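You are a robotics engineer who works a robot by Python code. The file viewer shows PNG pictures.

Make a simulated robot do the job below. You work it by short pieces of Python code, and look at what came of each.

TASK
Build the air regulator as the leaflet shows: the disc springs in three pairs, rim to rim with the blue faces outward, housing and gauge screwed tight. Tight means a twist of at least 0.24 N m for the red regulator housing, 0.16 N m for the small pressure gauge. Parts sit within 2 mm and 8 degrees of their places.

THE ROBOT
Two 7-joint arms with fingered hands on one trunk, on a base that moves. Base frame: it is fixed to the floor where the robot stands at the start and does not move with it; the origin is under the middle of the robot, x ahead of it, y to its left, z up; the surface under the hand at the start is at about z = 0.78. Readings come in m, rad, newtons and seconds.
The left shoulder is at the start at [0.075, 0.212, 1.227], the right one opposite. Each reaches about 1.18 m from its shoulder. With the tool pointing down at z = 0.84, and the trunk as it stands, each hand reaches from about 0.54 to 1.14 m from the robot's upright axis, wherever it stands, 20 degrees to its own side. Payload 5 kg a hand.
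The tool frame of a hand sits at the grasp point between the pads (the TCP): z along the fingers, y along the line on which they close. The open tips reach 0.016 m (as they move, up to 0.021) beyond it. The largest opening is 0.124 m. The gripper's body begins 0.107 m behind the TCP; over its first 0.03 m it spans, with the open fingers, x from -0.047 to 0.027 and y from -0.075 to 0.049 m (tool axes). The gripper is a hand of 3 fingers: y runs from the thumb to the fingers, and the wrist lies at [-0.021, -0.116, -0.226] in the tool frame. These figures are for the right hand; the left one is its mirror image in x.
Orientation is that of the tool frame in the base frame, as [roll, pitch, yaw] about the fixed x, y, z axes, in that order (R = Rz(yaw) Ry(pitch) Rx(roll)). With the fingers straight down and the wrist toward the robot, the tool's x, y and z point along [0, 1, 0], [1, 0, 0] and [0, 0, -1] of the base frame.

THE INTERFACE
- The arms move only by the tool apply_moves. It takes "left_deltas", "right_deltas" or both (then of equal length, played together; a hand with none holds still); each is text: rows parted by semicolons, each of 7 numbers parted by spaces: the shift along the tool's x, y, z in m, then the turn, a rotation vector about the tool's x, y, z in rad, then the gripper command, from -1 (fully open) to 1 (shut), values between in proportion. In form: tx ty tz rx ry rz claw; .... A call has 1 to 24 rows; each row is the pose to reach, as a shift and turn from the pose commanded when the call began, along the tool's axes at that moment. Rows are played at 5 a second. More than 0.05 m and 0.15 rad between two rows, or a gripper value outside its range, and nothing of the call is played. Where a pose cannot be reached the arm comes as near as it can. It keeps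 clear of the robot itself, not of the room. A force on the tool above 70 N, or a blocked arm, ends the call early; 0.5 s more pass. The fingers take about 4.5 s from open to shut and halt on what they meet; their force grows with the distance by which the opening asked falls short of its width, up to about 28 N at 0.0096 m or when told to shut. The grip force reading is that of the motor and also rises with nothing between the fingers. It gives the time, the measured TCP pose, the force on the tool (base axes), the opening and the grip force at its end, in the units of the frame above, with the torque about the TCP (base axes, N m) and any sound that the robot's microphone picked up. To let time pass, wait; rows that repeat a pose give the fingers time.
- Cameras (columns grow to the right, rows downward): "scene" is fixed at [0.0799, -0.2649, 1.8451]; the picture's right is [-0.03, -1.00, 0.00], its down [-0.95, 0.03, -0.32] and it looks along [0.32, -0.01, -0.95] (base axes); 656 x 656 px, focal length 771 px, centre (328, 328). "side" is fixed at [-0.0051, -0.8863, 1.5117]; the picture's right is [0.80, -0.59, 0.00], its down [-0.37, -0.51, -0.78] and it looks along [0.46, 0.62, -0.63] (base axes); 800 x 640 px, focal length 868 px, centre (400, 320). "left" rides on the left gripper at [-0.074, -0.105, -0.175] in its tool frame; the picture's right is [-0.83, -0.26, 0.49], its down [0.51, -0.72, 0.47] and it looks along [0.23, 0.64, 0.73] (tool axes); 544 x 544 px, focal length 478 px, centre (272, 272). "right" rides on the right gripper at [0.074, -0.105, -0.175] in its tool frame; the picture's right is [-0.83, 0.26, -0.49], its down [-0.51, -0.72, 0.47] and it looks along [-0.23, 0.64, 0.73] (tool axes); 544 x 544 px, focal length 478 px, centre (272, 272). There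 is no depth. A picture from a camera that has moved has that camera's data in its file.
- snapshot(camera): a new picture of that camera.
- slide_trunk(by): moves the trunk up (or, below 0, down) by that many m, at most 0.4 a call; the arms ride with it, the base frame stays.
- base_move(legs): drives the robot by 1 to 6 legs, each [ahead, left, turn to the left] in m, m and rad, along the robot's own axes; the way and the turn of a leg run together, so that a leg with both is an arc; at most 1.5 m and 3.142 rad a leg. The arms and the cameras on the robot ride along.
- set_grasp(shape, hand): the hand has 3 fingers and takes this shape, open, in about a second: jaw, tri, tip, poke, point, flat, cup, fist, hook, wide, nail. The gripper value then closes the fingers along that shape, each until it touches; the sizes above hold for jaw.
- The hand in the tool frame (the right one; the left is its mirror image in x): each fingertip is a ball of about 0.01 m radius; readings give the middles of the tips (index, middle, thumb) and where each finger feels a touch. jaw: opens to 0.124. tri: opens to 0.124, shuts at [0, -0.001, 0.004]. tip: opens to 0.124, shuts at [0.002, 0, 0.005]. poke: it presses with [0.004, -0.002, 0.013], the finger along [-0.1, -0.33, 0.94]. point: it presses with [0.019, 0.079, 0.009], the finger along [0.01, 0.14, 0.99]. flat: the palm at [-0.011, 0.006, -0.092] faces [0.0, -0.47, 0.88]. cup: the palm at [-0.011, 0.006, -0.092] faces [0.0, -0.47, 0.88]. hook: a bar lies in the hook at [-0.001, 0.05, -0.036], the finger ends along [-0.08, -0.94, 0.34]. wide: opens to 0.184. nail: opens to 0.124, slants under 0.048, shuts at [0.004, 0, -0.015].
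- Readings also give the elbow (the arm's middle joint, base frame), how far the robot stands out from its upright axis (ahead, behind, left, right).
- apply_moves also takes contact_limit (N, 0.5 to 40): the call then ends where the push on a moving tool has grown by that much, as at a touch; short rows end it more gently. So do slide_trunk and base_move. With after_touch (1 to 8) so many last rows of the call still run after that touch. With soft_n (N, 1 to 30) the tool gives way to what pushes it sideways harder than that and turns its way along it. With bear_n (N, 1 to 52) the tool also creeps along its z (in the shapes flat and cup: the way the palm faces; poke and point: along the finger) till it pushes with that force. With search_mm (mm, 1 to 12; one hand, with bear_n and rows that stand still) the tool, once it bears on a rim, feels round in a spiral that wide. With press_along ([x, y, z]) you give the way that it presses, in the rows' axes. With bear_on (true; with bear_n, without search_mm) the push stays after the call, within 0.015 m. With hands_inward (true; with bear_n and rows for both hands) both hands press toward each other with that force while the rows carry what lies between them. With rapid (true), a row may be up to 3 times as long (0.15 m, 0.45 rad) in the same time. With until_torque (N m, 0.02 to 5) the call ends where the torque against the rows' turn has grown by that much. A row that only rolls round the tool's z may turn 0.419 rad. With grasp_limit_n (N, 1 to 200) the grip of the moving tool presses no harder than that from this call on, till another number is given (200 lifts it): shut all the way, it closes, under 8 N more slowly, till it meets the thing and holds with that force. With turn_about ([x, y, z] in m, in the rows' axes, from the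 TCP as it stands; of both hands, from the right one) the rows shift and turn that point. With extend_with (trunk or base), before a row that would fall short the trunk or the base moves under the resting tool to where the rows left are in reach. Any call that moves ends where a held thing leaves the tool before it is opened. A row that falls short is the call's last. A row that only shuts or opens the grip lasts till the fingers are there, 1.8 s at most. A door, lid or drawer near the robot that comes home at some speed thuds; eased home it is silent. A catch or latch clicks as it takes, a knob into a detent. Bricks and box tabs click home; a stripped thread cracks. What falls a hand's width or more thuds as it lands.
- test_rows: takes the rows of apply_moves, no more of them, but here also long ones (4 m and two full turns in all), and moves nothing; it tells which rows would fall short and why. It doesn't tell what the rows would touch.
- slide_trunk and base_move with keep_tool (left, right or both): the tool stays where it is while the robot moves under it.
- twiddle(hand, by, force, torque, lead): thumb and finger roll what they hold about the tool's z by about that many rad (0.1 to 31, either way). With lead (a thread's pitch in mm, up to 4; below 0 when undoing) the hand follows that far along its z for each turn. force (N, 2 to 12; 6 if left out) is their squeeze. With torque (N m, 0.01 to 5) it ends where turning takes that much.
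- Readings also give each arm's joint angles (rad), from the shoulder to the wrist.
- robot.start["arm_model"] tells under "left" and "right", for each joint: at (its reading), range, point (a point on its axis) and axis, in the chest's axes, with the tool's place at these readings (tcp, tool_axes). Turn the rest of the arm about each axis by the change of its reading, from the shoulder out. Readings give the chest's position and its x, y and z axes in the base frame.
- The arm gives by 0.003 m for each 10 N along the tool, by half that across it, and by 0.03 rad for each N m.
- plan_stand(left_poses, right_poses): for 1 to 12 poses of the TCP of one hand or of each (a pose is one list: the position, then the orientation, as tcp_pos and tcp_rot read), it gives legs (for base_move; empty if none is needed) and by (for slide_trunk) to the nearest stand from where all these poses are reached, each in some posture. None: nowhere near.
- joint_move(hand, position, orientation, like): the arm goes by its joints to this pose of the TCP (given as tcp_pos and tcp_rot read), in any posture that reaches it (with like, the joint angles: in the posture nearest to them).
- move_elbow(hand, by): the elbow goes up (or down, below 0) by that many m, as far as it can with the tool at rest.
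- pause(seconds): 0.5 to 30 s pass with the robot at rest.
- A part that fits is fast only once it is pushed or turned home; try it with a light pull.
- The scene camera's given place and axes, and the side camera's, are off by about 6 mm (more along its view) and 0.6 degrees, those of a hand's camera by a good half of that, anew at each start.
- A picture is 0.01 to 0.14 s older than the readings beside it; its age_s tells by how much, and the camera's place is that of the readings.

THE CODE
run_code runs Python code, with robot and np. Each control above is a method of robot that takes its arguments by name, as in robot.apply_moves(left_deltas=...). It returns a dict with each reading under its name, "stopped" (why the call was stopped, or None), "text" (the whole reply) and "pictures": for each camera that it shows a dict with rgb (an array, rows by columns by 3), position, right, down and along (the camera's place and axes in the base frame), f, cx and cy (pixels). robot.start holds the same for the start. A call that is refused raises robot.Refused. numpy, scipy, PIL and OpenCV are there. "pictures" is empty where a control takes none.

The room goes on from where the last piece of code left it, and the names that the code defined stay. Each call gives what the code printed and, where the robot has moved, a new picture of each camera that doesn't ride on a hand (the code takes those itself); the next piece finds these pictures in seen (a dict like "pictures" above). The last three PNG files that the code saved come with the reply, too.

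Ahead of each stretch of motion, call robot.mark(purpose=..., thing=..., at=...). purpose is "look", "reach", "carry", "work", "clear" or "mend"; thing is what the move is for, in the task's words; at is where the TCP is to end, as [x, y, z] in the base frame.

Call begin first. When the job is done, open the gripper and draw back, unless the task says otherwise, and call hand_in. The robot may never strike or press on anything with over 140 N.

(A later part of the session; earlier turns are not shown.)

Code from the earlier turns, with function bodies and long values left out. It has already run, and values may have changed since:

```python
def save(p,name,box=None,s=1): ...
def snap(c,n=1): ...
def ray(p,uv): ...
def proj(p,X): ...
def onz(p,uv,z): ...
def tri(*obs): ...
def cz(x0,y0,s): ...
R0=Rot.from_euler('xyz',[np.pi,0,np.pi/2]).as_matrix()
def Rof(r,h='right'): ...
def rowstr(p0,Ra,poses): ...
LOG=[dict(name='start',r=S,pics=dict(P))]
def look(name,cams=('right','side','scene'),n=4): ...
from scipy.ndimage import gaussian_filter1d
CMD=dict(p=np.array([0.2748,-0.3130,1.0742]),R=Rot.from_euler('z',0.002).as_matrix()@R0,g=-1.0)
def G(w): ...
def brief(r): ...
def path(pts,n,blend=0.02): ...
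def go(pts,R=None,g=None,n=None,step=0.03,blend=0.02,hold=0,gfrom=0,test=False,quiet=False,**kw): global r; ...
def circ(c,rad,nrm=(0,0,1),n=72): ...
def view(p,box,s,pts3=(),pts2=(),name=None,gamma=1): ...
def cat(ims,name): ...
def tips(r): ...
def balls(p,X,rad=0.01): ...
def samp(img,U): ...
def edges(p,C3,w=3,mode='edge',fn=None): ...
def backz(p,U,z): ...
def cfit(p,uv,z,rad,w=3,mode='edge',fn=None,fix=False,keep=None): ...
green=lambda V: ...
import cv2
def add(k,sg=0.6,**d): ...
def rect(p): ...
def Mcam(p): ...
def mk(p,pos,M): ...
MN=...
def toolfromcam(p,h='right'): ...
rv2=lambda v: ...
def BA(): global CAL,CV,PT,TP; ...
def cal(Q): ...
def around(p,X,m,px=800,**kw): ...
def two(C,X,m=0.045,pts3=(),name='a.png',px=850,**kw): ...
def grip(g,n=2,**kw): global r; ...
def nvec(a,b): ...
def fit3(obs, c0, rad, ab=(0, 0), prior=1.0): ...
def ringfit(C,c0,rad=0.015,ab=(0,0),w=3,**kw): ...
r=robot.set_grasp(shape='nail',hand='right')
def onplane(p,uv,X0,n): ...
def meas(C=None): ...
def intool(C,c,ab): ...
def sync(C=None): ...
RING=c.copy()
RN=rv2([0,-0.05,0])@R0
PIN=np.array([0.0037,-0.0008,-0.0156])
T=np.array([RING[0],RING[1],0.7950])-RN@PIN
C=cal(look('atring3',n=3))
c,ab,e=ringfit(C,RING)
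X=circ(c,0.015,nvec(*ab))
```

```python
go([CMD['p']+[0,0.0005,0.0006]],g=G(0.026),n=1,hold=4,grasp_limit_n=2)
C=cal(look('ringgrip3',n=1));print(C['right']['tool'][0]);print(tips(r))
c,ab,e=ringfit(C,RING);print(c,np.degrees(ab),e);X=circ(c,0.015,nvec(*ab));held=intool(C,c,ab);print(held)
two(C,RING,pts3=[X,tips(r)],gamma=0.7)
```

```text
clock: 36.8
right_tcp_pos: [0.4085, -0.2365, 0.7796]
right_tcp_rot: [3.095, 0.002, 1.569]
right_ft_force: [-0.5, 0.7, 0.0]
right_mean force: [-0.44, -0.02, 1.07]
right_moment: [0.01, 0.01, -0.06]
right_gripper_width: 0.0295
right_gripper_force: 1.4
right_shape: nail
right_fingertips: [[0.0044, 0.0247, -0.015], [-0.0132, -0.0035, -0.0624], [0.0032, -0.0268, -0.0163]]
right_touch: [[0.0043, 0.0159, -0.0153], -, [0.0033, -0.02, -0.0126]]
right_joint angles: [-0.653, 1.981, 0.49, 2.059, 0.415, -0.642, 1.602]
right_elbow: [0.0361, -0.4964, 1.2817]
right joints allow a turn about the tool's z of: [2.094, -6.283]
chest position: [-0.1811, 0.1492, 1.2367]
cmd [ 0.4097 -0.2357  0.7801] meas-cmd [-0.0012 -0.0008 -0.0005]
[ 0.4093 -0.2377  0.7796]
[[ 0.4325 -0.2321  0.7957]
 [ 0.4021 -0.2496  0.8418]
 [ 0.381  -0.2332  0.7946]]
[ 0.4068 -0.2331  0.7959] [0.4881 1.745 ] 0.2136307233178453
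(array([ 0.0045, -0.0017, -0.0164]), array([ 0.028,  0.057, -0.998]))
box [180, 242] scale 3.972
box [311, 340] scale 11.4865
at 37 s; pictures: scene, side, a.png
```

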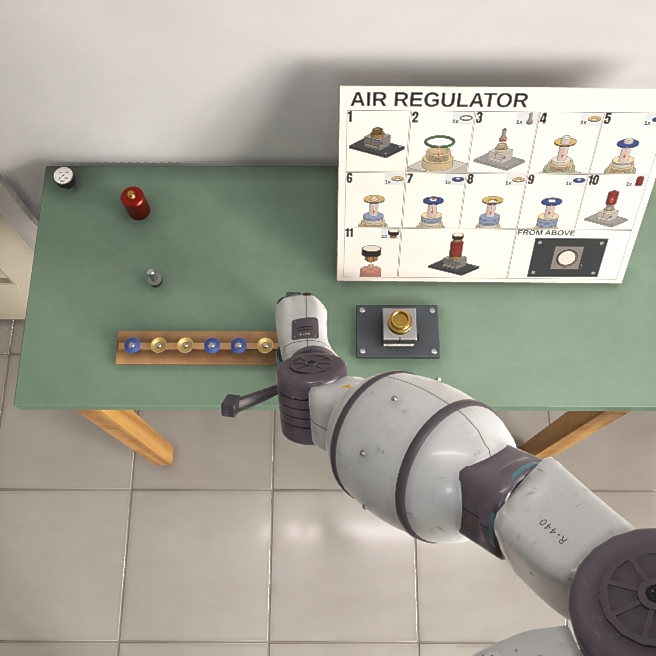

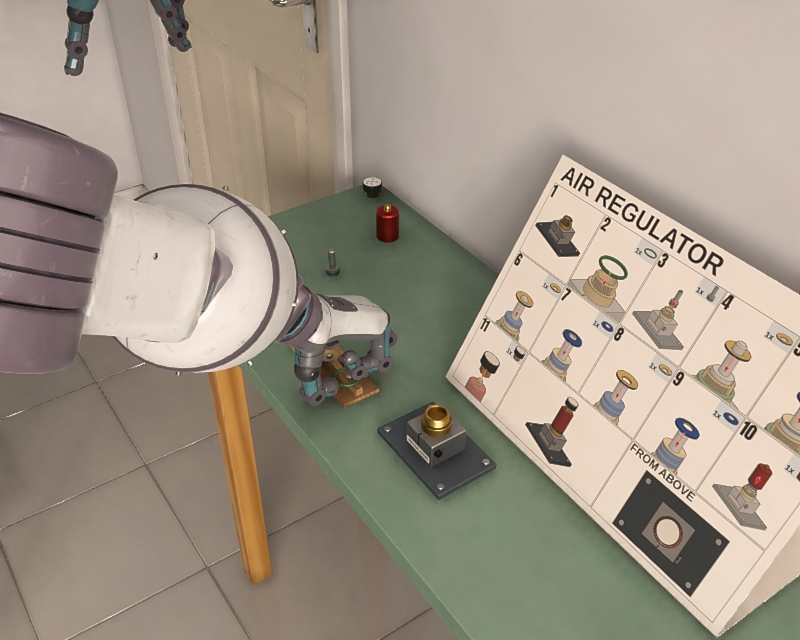

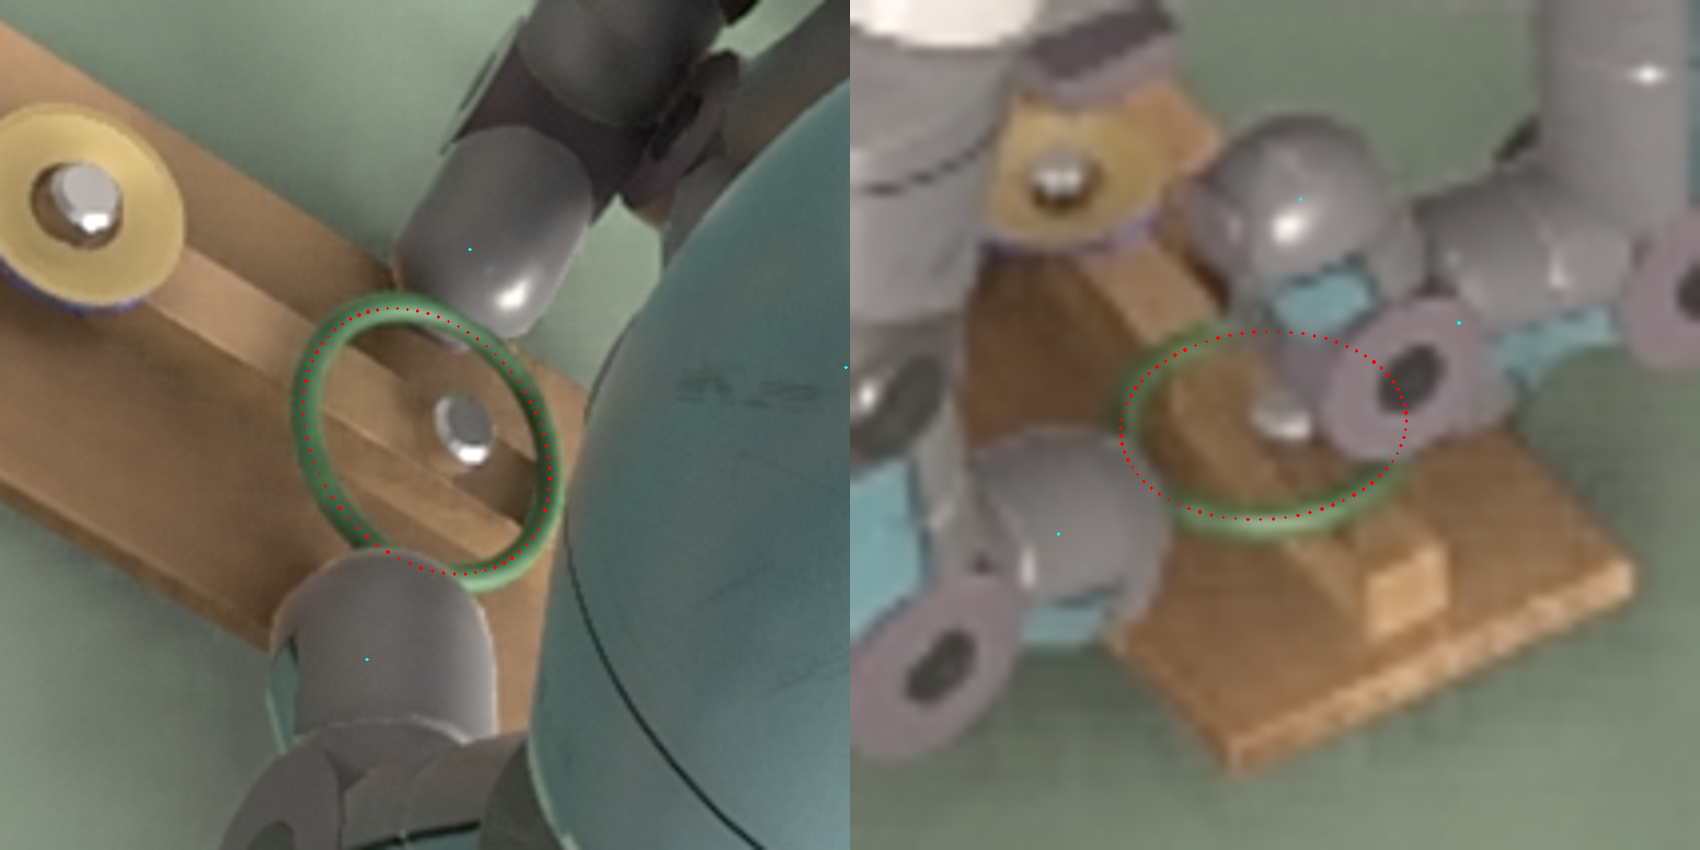

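```python
robot.mark(purpose='carry',thing='green O-ring',at=[0.430,-0.383,0.83])
go([CMD['p']+[0,0,0.012]],n=5)
Cp=C;C=cal(look('ringlift3',n=1));t,R=C['right']['tool'];print(t)
if r['stopped']: sync(C)
c,ab,e=ringfit(C,t+R@held[0]);print(c,np.degrees(ab),e);X=circ(c,0.015,nvec(*ab));print(intool(C,c,ab))
two(C,c,pts3=[X,tips(r)],gamma=0.7)
cat([view(q['right'],(220,270,350,420),6,gamma=0.7) for q in(Cp,C)],'b.png')
```

```text
clock: 38.1
right_tcp_pos: [0.4089, -0.2363, 0.7923]
right_tcp_rot: [3.095, 0.002, 1.569]
right_ft_force: [0.2, 0.1, 0.3]
right_moment: [0.01, -0.01, 0.01]
right_gripper_width: 0.0294
right_gripper_force: 1.9
right_shape: nail
right_fingertips: [[0.0044, 0.0247, -0.015], [-0.0132, -0.0035, -0.0624], [0.0032, -0.0268, -0.0163]]
right_touch: [[0.0044, 0.0157, -0.0142], -, [0.0027, -0.017, -0.0159]]
right_joint angles: [-0.616, 1.976, 0.476, 2.072, 0.447, -0.646, 1.578]
right_elbow: [0.0359, -0.4962, 1.2865]
right joints allow a turn about the tool's z of: [2.094, -6.283]
chest position: [-0.181, 0.1492, 1.2367]
cmd [ 0.4097 -0.2357  0.7921] meas-cmd [-0.0008 -0.0006  0.0002]
[ 0.4098 -0.2369  0.7925]
[ 0.4077 -0.2328  0.8077] [-0.8816  1.368 ] 0.2805484771073903
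(array([ 0.0041, -0.0014, -0.0153]), array([ 0.0214,  0.0336, -0.9992]))
box [181, 246] scale 3.972
box [309, 331] scale 11.1842
at 38 s; pictures: scene, side, a.png, b.png
```

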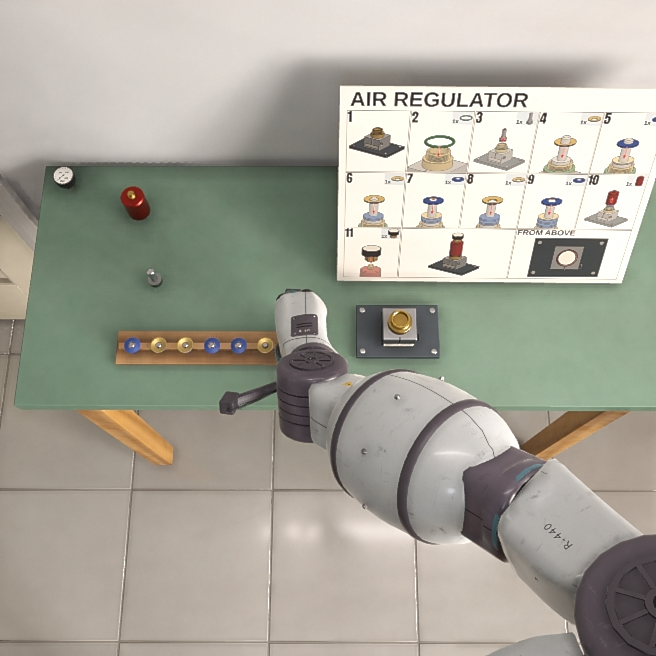

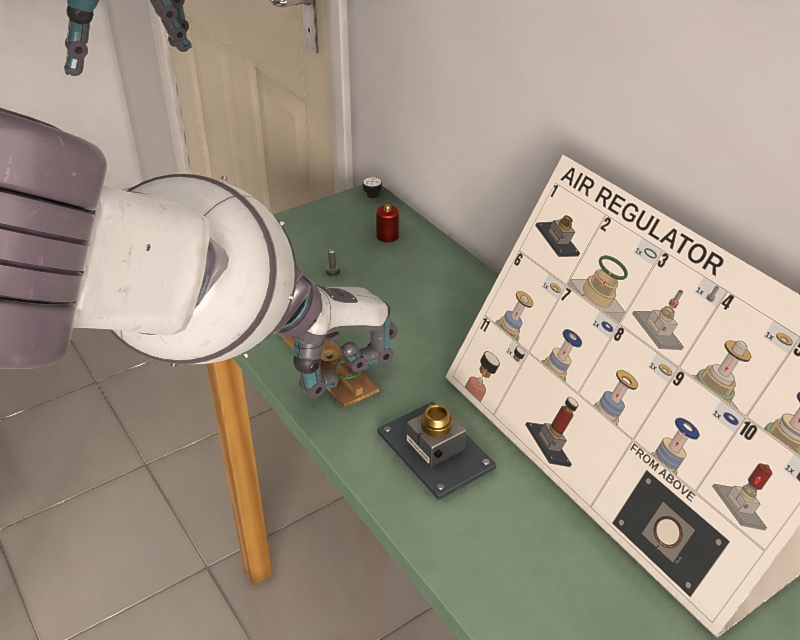

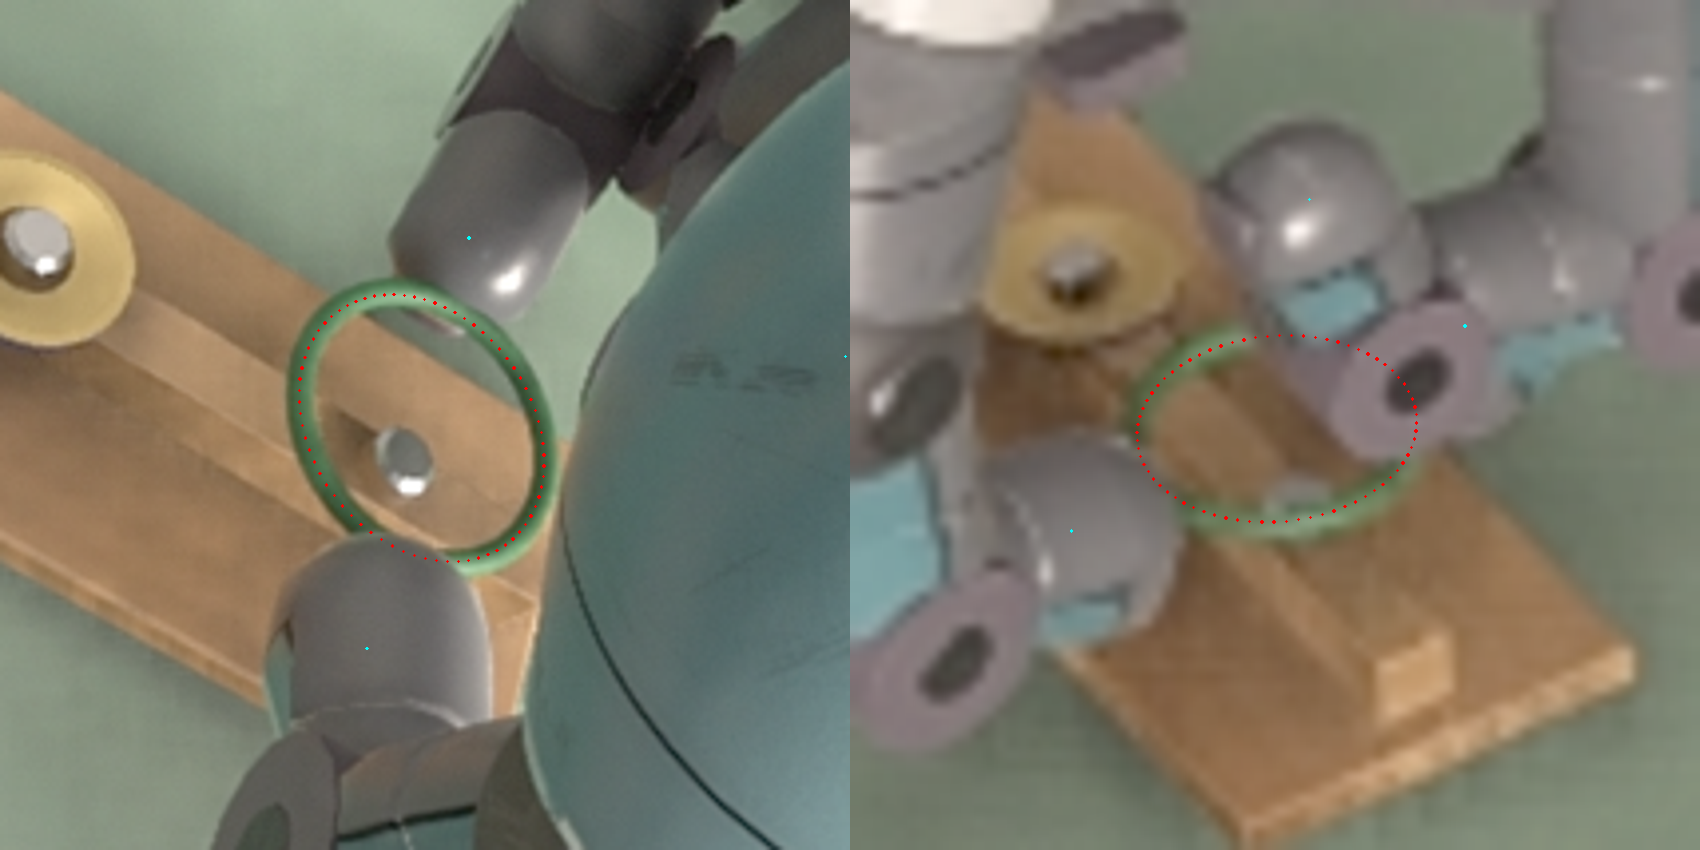

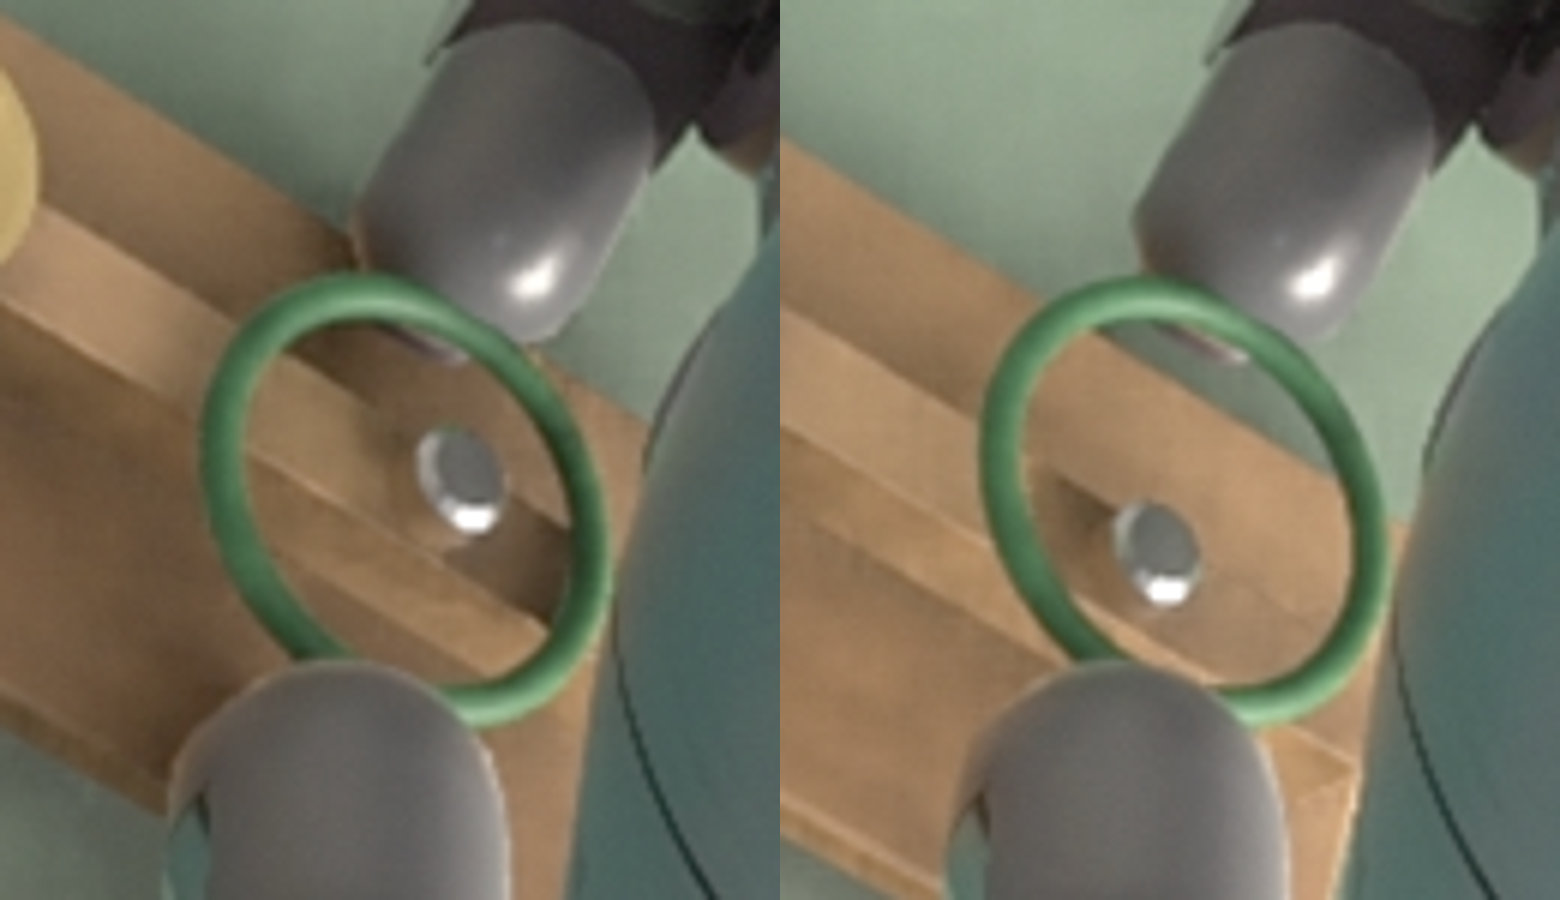

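```python
NECK=PT['neck'].copy()
hp=np.array([0.0038,-0.0011,-0.0155])
T=NECK+[0,0,0.006]-RN@hp
go([CMD['p']+[0,-0.01,0.055],T+[0,0,0.022],T],n=12,blend=0.02)
C=cal(look('ringover',n=2));t,R=C['right']['tool'];print(t)
if r['stopped']: sync(C)
c,ab,e=ringfit(C,t+R@hp);print(c,np.degrees(ab),e);X=circ(c,0.015,nvec(*ab));print(intool(C,c,ab))
two(C,c,m=0.035,pts3=[X,circ(NECK,0.010)],gamma=0.7)
```

```text
STOPPED stopped in row 4 (right hand): the held thing left the tool; the commanded pose is now the measured one
clock: 39.3
right_tcp_pos: [0.4097, -0.2469, 0.8345]
right_tcp_rot: [3.095, 0.001, 1.57]
right_ft_force: [0.0, -0.9, -0.2]
right_moment: [0.0, -0.02, 0.02]
right_gripper_width: 0.0275
right_gripper_force: 0.0
right_shape: nail
right_fingertips: [[0.0041, 0.0235, -0.0153], [-0.0135, -0.0045, -0.0567], [0.003, -0.0256, -0.0161]]
right_joint angles: [-0.454, 1.941, 0.4, 2.103, 0.581, -0.644, 1.449]
right_elbow: [0.0099, -0.5057, 1.3081]
right joints allow a turn about the tool's z of: [2.094, -6.283]
chest position: [-0.1807, 0.1492, 1.2366]
stopped in row 4 (right hand): the held thing left the tool; the commanded pose is now the measured one
cmd [ 0.4301 -0.3823  0.8296] meas-cmd [-0.0204  0.1354  0.0049]
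[ 0.4085 -0.2462  0.8351]
[ 0.4104 -0.2438  0.8477] [2.305  2.1579] 0.5746501773567007
(array([ 0.0024,  0.0024, -0.0125]), array([ 0.0378,  0.0875, -0.9954]))
box [209, 268] scale 5.2469
box [323, 318] scale 14.1667
at 39 s; pictures: scene, side, a.png
```

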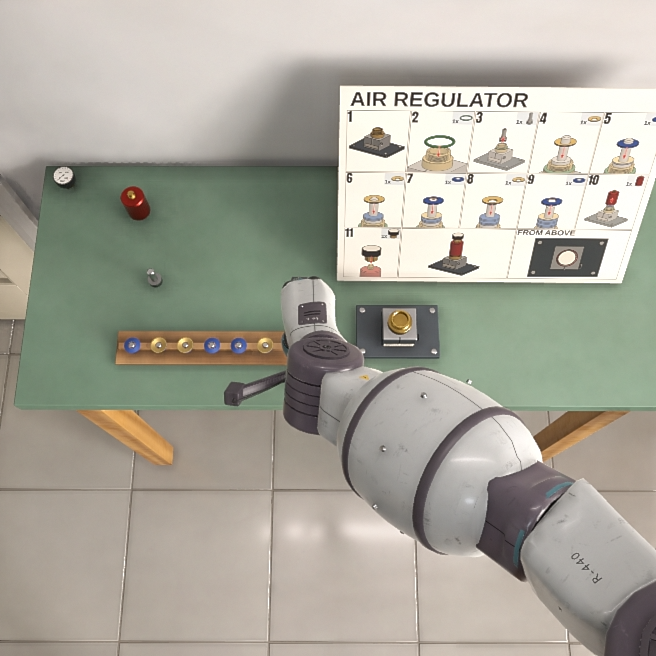

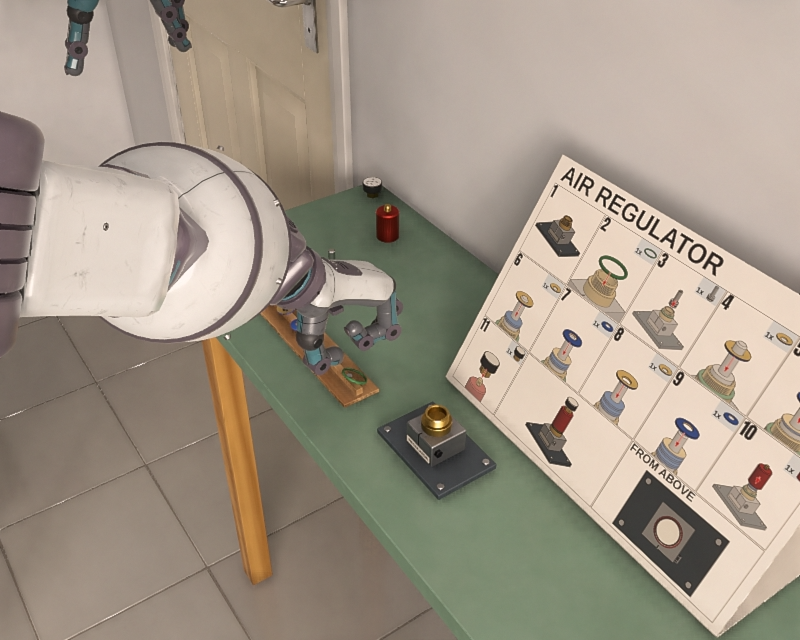

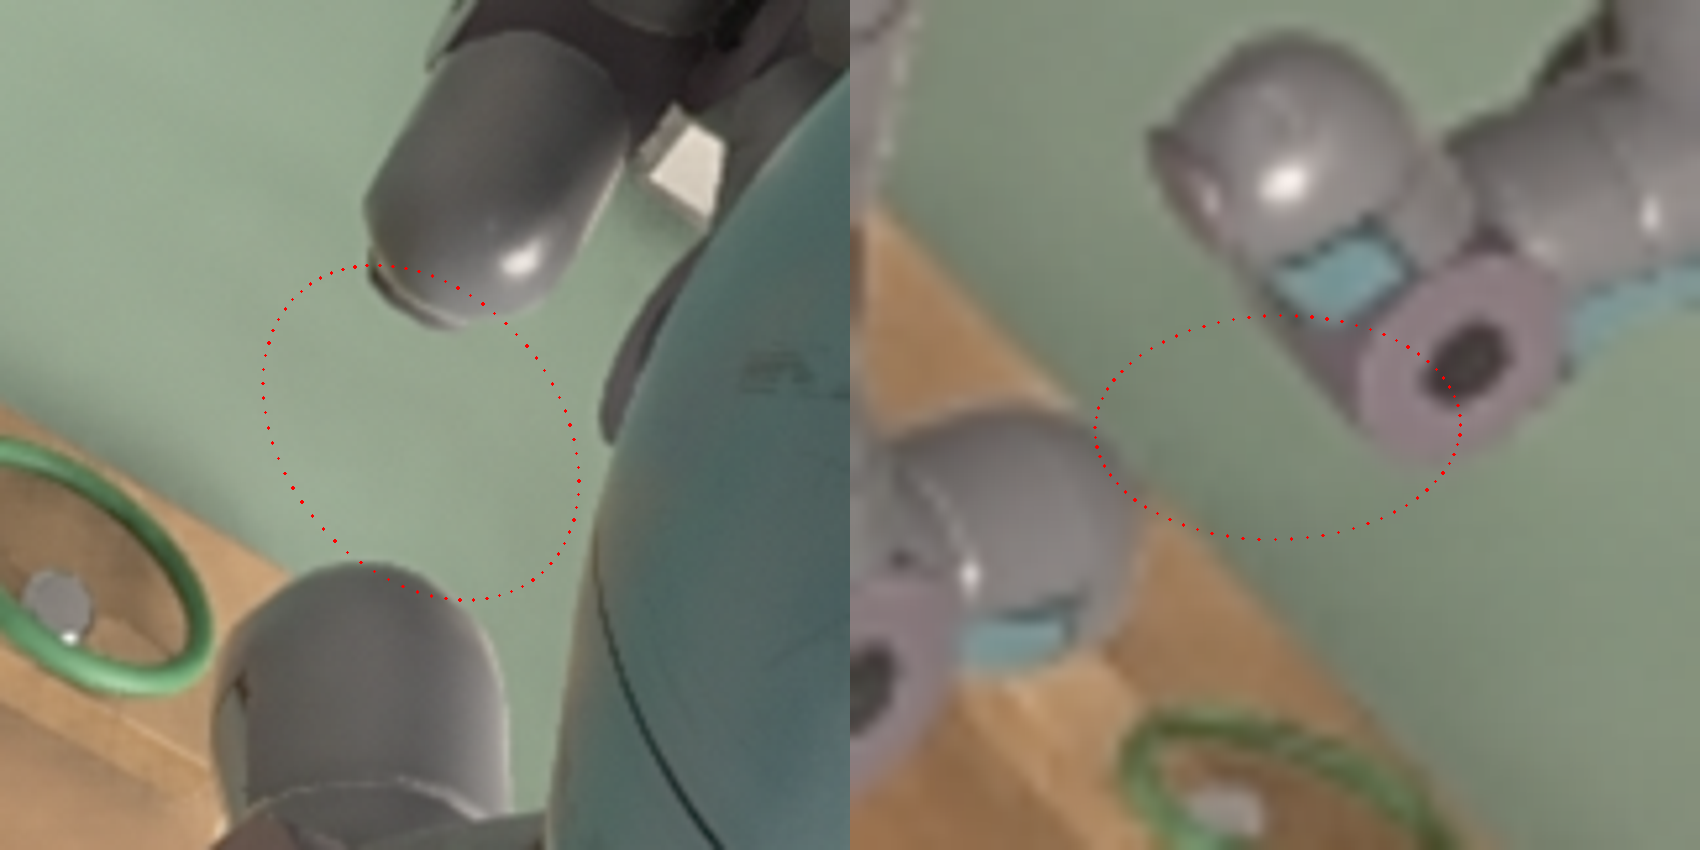

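```python
def toolcam(p): return mk(p,MN['right'][0]+CAL['right'][:3],rv2(CAL['right'][3:])@MN['right'][1])
def get(n): return [e for e in LOG if e['name']==n][-1]
def ringmid(p,C3):
    U=proj(p,C3); T_=np.roll(U,-1,0)-np.roll(U,1,0); N=np.stack([T_[:,1],-T_[:,0]],1); N/=np.linalg.norm(N,axis=1)[:,None]
    t=np.arange(-9,9.01,0.1);V_=samp(np.asarray(p['rgb'],float),U[:,None]+N[:,None]*t[None,:,None])
    g=gaussian_filter1d(V_[...,1]-V_[...,0],5,axis=1,order=1);a=t[g.argmax(1)];b=t[g.argmin(1)];w=b-a
    ok=np.abs(w-np.median(w))<1.0
    return (U+N*((a+b)/2)[:,None])[ok],np.median(w)
for n in['atring3','ringgrip3','ringlift3']:
    p=toolcam(get(n)['pics']['right']);c=np.array([0.004,-0.0015,-0.016]);ab=np.array([0,-0.05])
    for it in range(3):
        E,w=ringmid(p,circ(c,0.0151,nvec(*ab),200));c,ab,e=fit3([(p,E)],c,0.0151,ab)
    print(n,c,np.degrees(ab),e,len(E),w,proj(p,c))
A_=get('ringgrip3')['pics']['right']['rgb'];B_=get('ringlift3')['pics']['right']['rgb']
def ed(a): return np.sqrt(sum(cv2.Sobel(a[...,k],-1,1,0)**2+cv2.Sobel(a[...,k],-1,0,1)**2 for k in range(3)))
view(dict(rgb=np.stack([ed(A_),ed(B_),ed(B_)],-1)*0.9),(220,270,350,420),8,name='b.png')
C=cal(look('ringdrop',n=4))
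c,ab,e=ringfit(C,[0.416,-0.235,0.794],ab=(0.5,0),w=4);print(c,np.degrees(ab),e);X=circ(c,0.015,nvec(*ab));print(X[X[:,2].argmin()],X[X[:,2].argmax()])
two(C,c,m=0.035,pts3=[X],gamma=0.7)
```

```text
atring3 [ 0.005  -0.002  -0.0171] [-0.1143 -3.0561] 0.09623366295656208 185 6.699999999999976 [287.9491 351.315 ]
ringgrip3 [ 0.0044 -0.0021 -0.0168] [-0.2889 -2.0497] 0.10024112257122783 150 6.8999999999999755 [288.7999 352.4193]
ringlift3 [ 0.0042 -0.002  -0.0163] [-0.6344 -1.7568] 0.09637181968456221 153 6.499999999999977 [288.5643 352.7731]
[ 0.4151 -0.2352  0.7941] [29.103  -0.6828] 0.3925800421947372
[ 0.4282 -0.2352  0.7868] [ 0.402  -0.2352  0.8014]
box [154, 306] scale 6.25
box [325, 347] scale 14.6552
at 39 s; pictures: b.png, a.png
```

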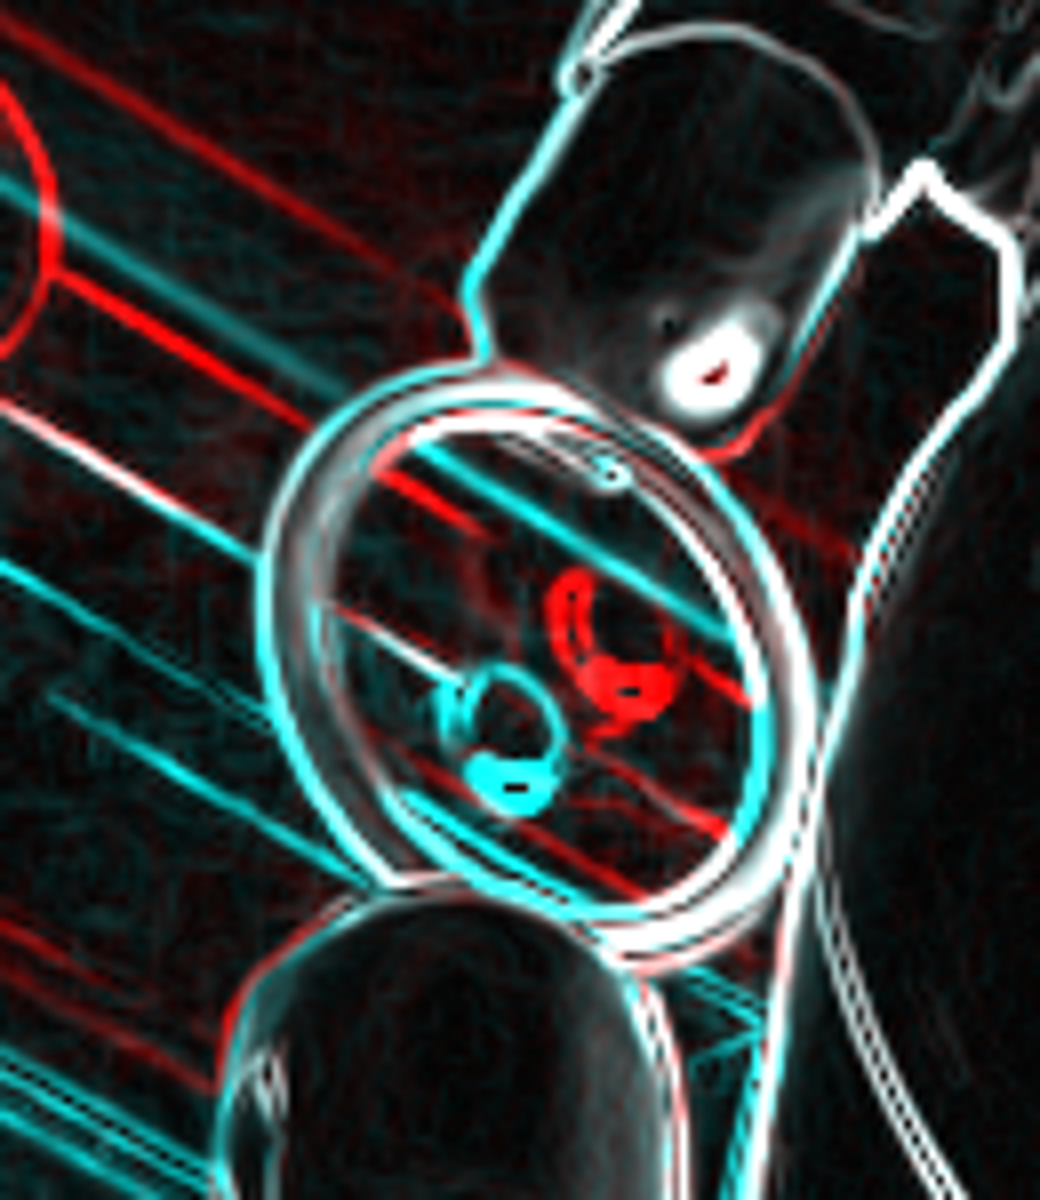

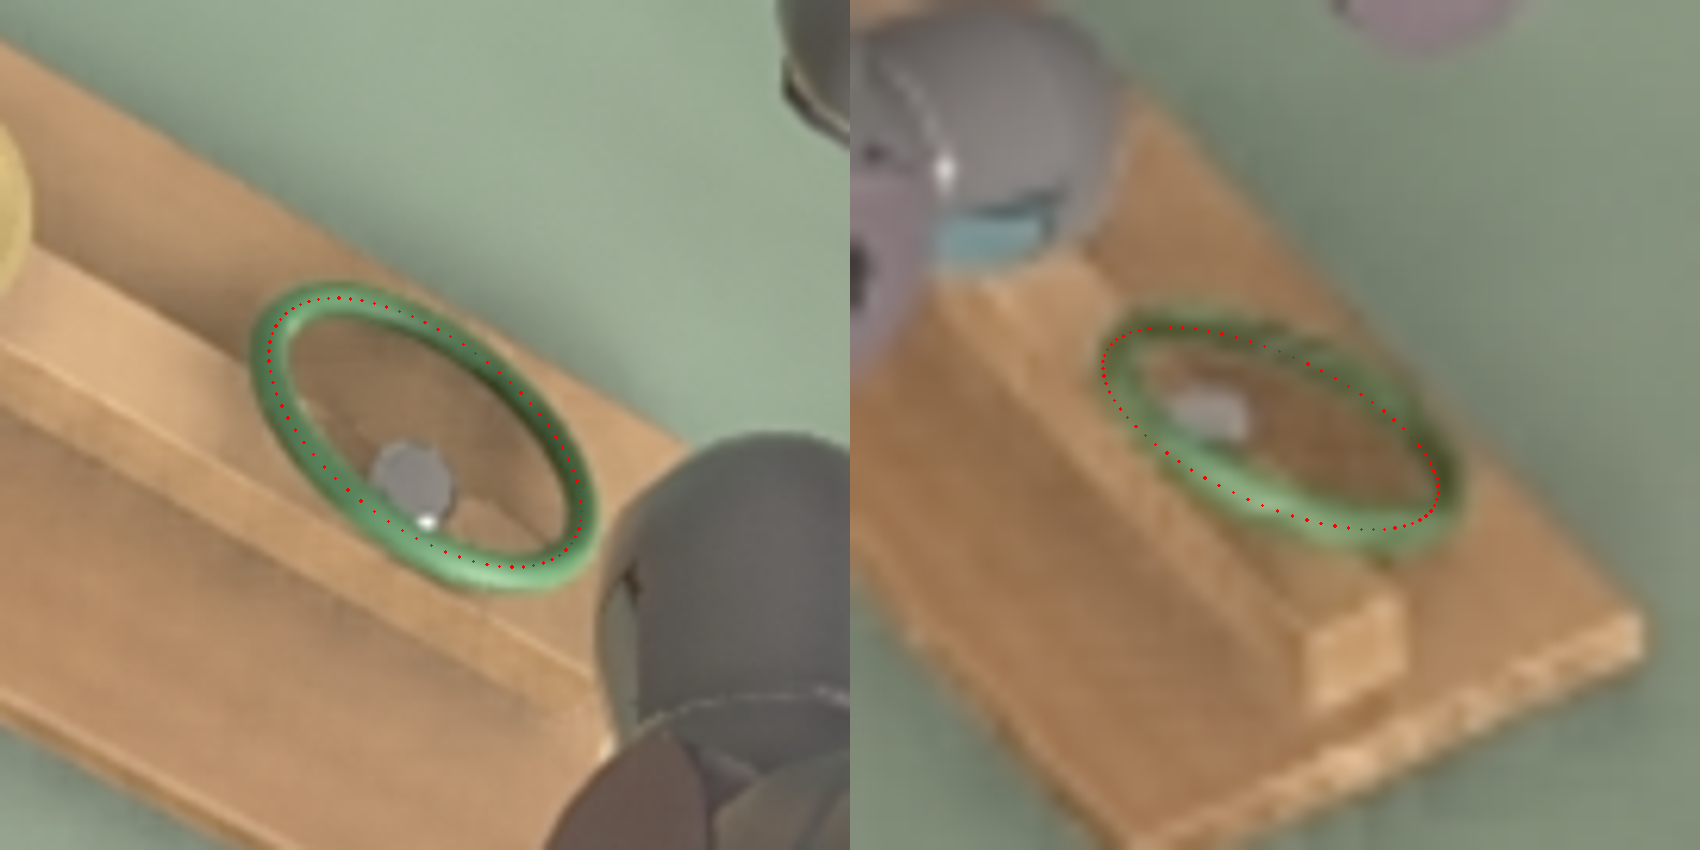

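```python
T=np.array([0.4092,-0.2392,0.7803])
robot.mark(purpose='mend',thing='green O-ring',at=[0.4025,-0.2392,0.7805])
go([T+[0,0,0.025],T+[0,0,0.004]],R=RN,g=G(0.037),n=7,quiet=True)
go([T,T+[-0.0068,0,0.0002]],n=9,blend=0.001,contact_limit=3.5)
if r['stopped']: sync()
C=cal(look('nudge3',n=3));print(C['right']['tool'][0]);print(tips(r))
c,ab,e=ringfit(C,[0.412,-0.235,0.796],ab=(0.6,0),w=4);print(c,np.degrees(ab),e);X=circ(c,0.015,nvec(*ab));print(X[X[:,2].argmin()],X[X[:,2].argmax()])
two(C,c,pts3=[X],gamma=0.7)
```

```text
cmd [ 0.4092 -0.2392  0.7843] meas-cmd [ 0.0001  0.0004 -0.0002]
clock: 43.0
right_tcp_pos: [0.402, -0.2381, 0.7808]
right_tcp_rot: [3.095, 0.002, 1.569]
right_ft_force: [0.6, 0.5, 0.1]
right_moment: [-0.03, -0.04, -0.01]
right_gripper_width: 0.0368
right_gripper_force: 0.0
right_shape: nail
right_fingertips: [[0.0033, 0.0285, -0.0141], [-0.0135, -0.0045, -0.0567], [0.0032, -0.0286, -0.0168]]
right_joint angles: [-0.649, 1.962, 0.487, 2.072, 0.41, -0.646, 1.59]
right_elbow: [0.0282, -0.5026, 1.2795]
right joints allow a turn about the tool's z of: [1.92, -5.934]
chest position: [-0.181, 0.1492, 1.2367]
cmd [ 0.4024 -0.2392  0.7805] meas-cmd [-0.0004  0.0011  0.0003]
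[ 0.4025 -0.2385  0.7795]
[[ 0.4298 -0.2348  0.7962]
 [ 0.3948 -0.2515  0.8373]
 [ 0.3727 -0.2348  0.7962]]
[ 0.412  -0.2361  0.7952] [44.9821 -1.5914] 0.23908391053701905
[ 0.4226 -0.2361  0.7846] [ 0.4014 -0.2361  0.8058]
box [194, 229] scale 4.1262
box [315, 340] scale 11.4865
at 43 s; pictures: scene, side, a.png
```

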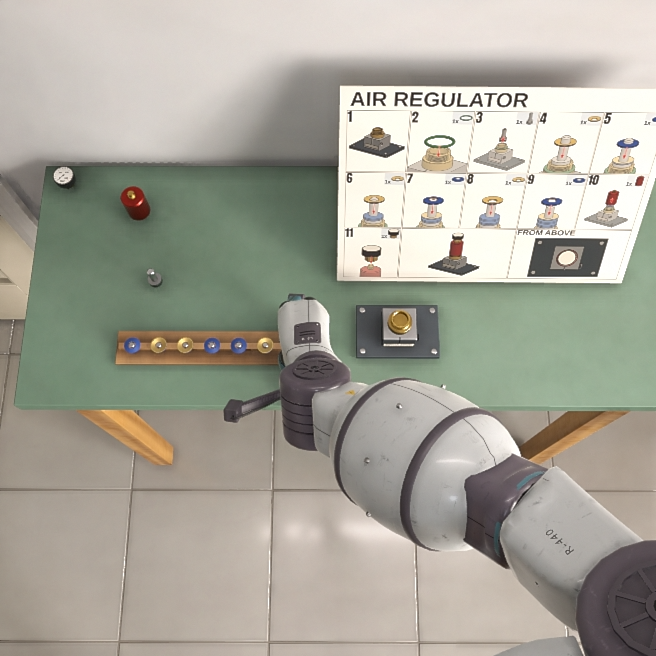

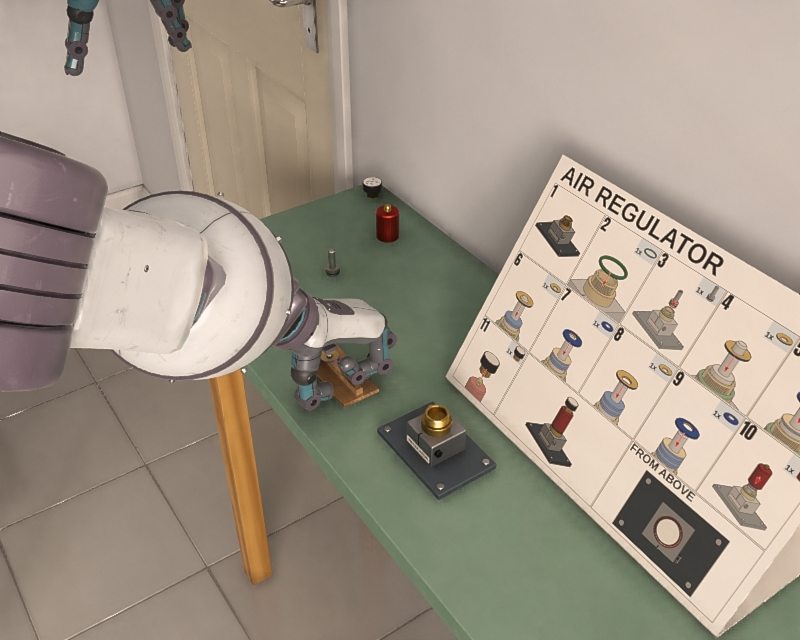

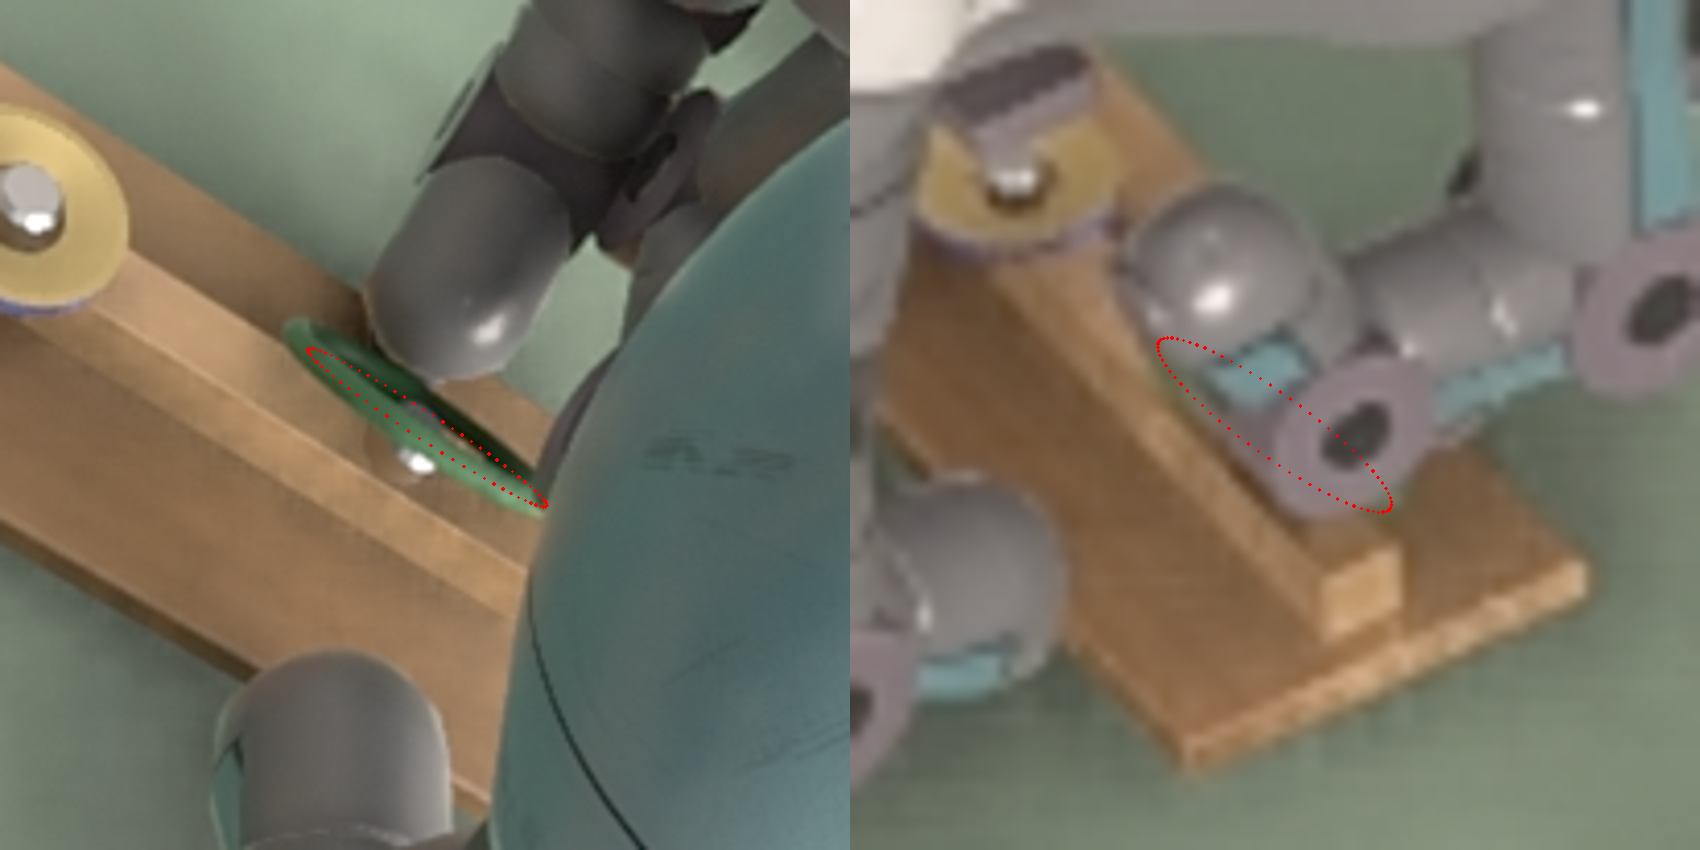

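```python
T=np.array([0.4105,-0.2388,0.7825])
robot.mark(purpose='mend',thing='green O-ring',at=T.tolist())
go([[0.4048,-0.239,0.7855],T],n=7,blend=0.004)
C=cal(look('nudge4',n=3));print(C['right']['tool'][0]);print(tips(r))
c,ab,e=ringfit(C,[0.409,-0.235,0.7955]);print(c,np.degrees(ab),e);X=circ(c,0.015,nvec(*ab))
two(C,RING,pts3=[X,tips(r)],gamma=0.7)
```

```text
clock: 44.6
right_tcp_pos: [0.4119, -0.2396, 0.783]
right_tcp_rot: [3.095, 0.002, 1.569]
right_ft_force: [-0.3, 0.8, -0.8]
right_moment: [0.05, -0.01, -0.03]
right_gripper_width: 0.0368
right_gripper_force: 0.0
right_shape: nail
right_fingertips: [[0.0033, 0.0285, -0.0141], [-0.0135, -0.0045, -0.0567], [0.0032, -0.0286, -0.0168]]
right_joint angles: [-0.646, 1.977, 0.49, 2.054, 0.428, -0.637, 1.587]
right_elbow: [0.0361, -0.4954, 1.2853]
right joints allow a turn about the tool's z of: [2.094, -6.283]
chest position: [-0.1809, 0.1492, 1.2367]
cmd [ 0.4105 -0.2388  0.7825] meas-cmd [ 0.0014 -0.0008  0.0005]
[ 0.4103 -0.2396  0.7826]
[[ 0.4397 -0.2363  0.7984]
 [ 0.4047 -0.253   0.8395]
 [ 0.3826 -0.2363  0.7984]]
[ 0.4096 -0.2349  0.7955] [0.3886 1.9102] 0.29931371820642694
box [172, 245] scale 3.972
box [311, 340] scale 11.4865
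at 45 s; pictures: scene, side, a.png
```

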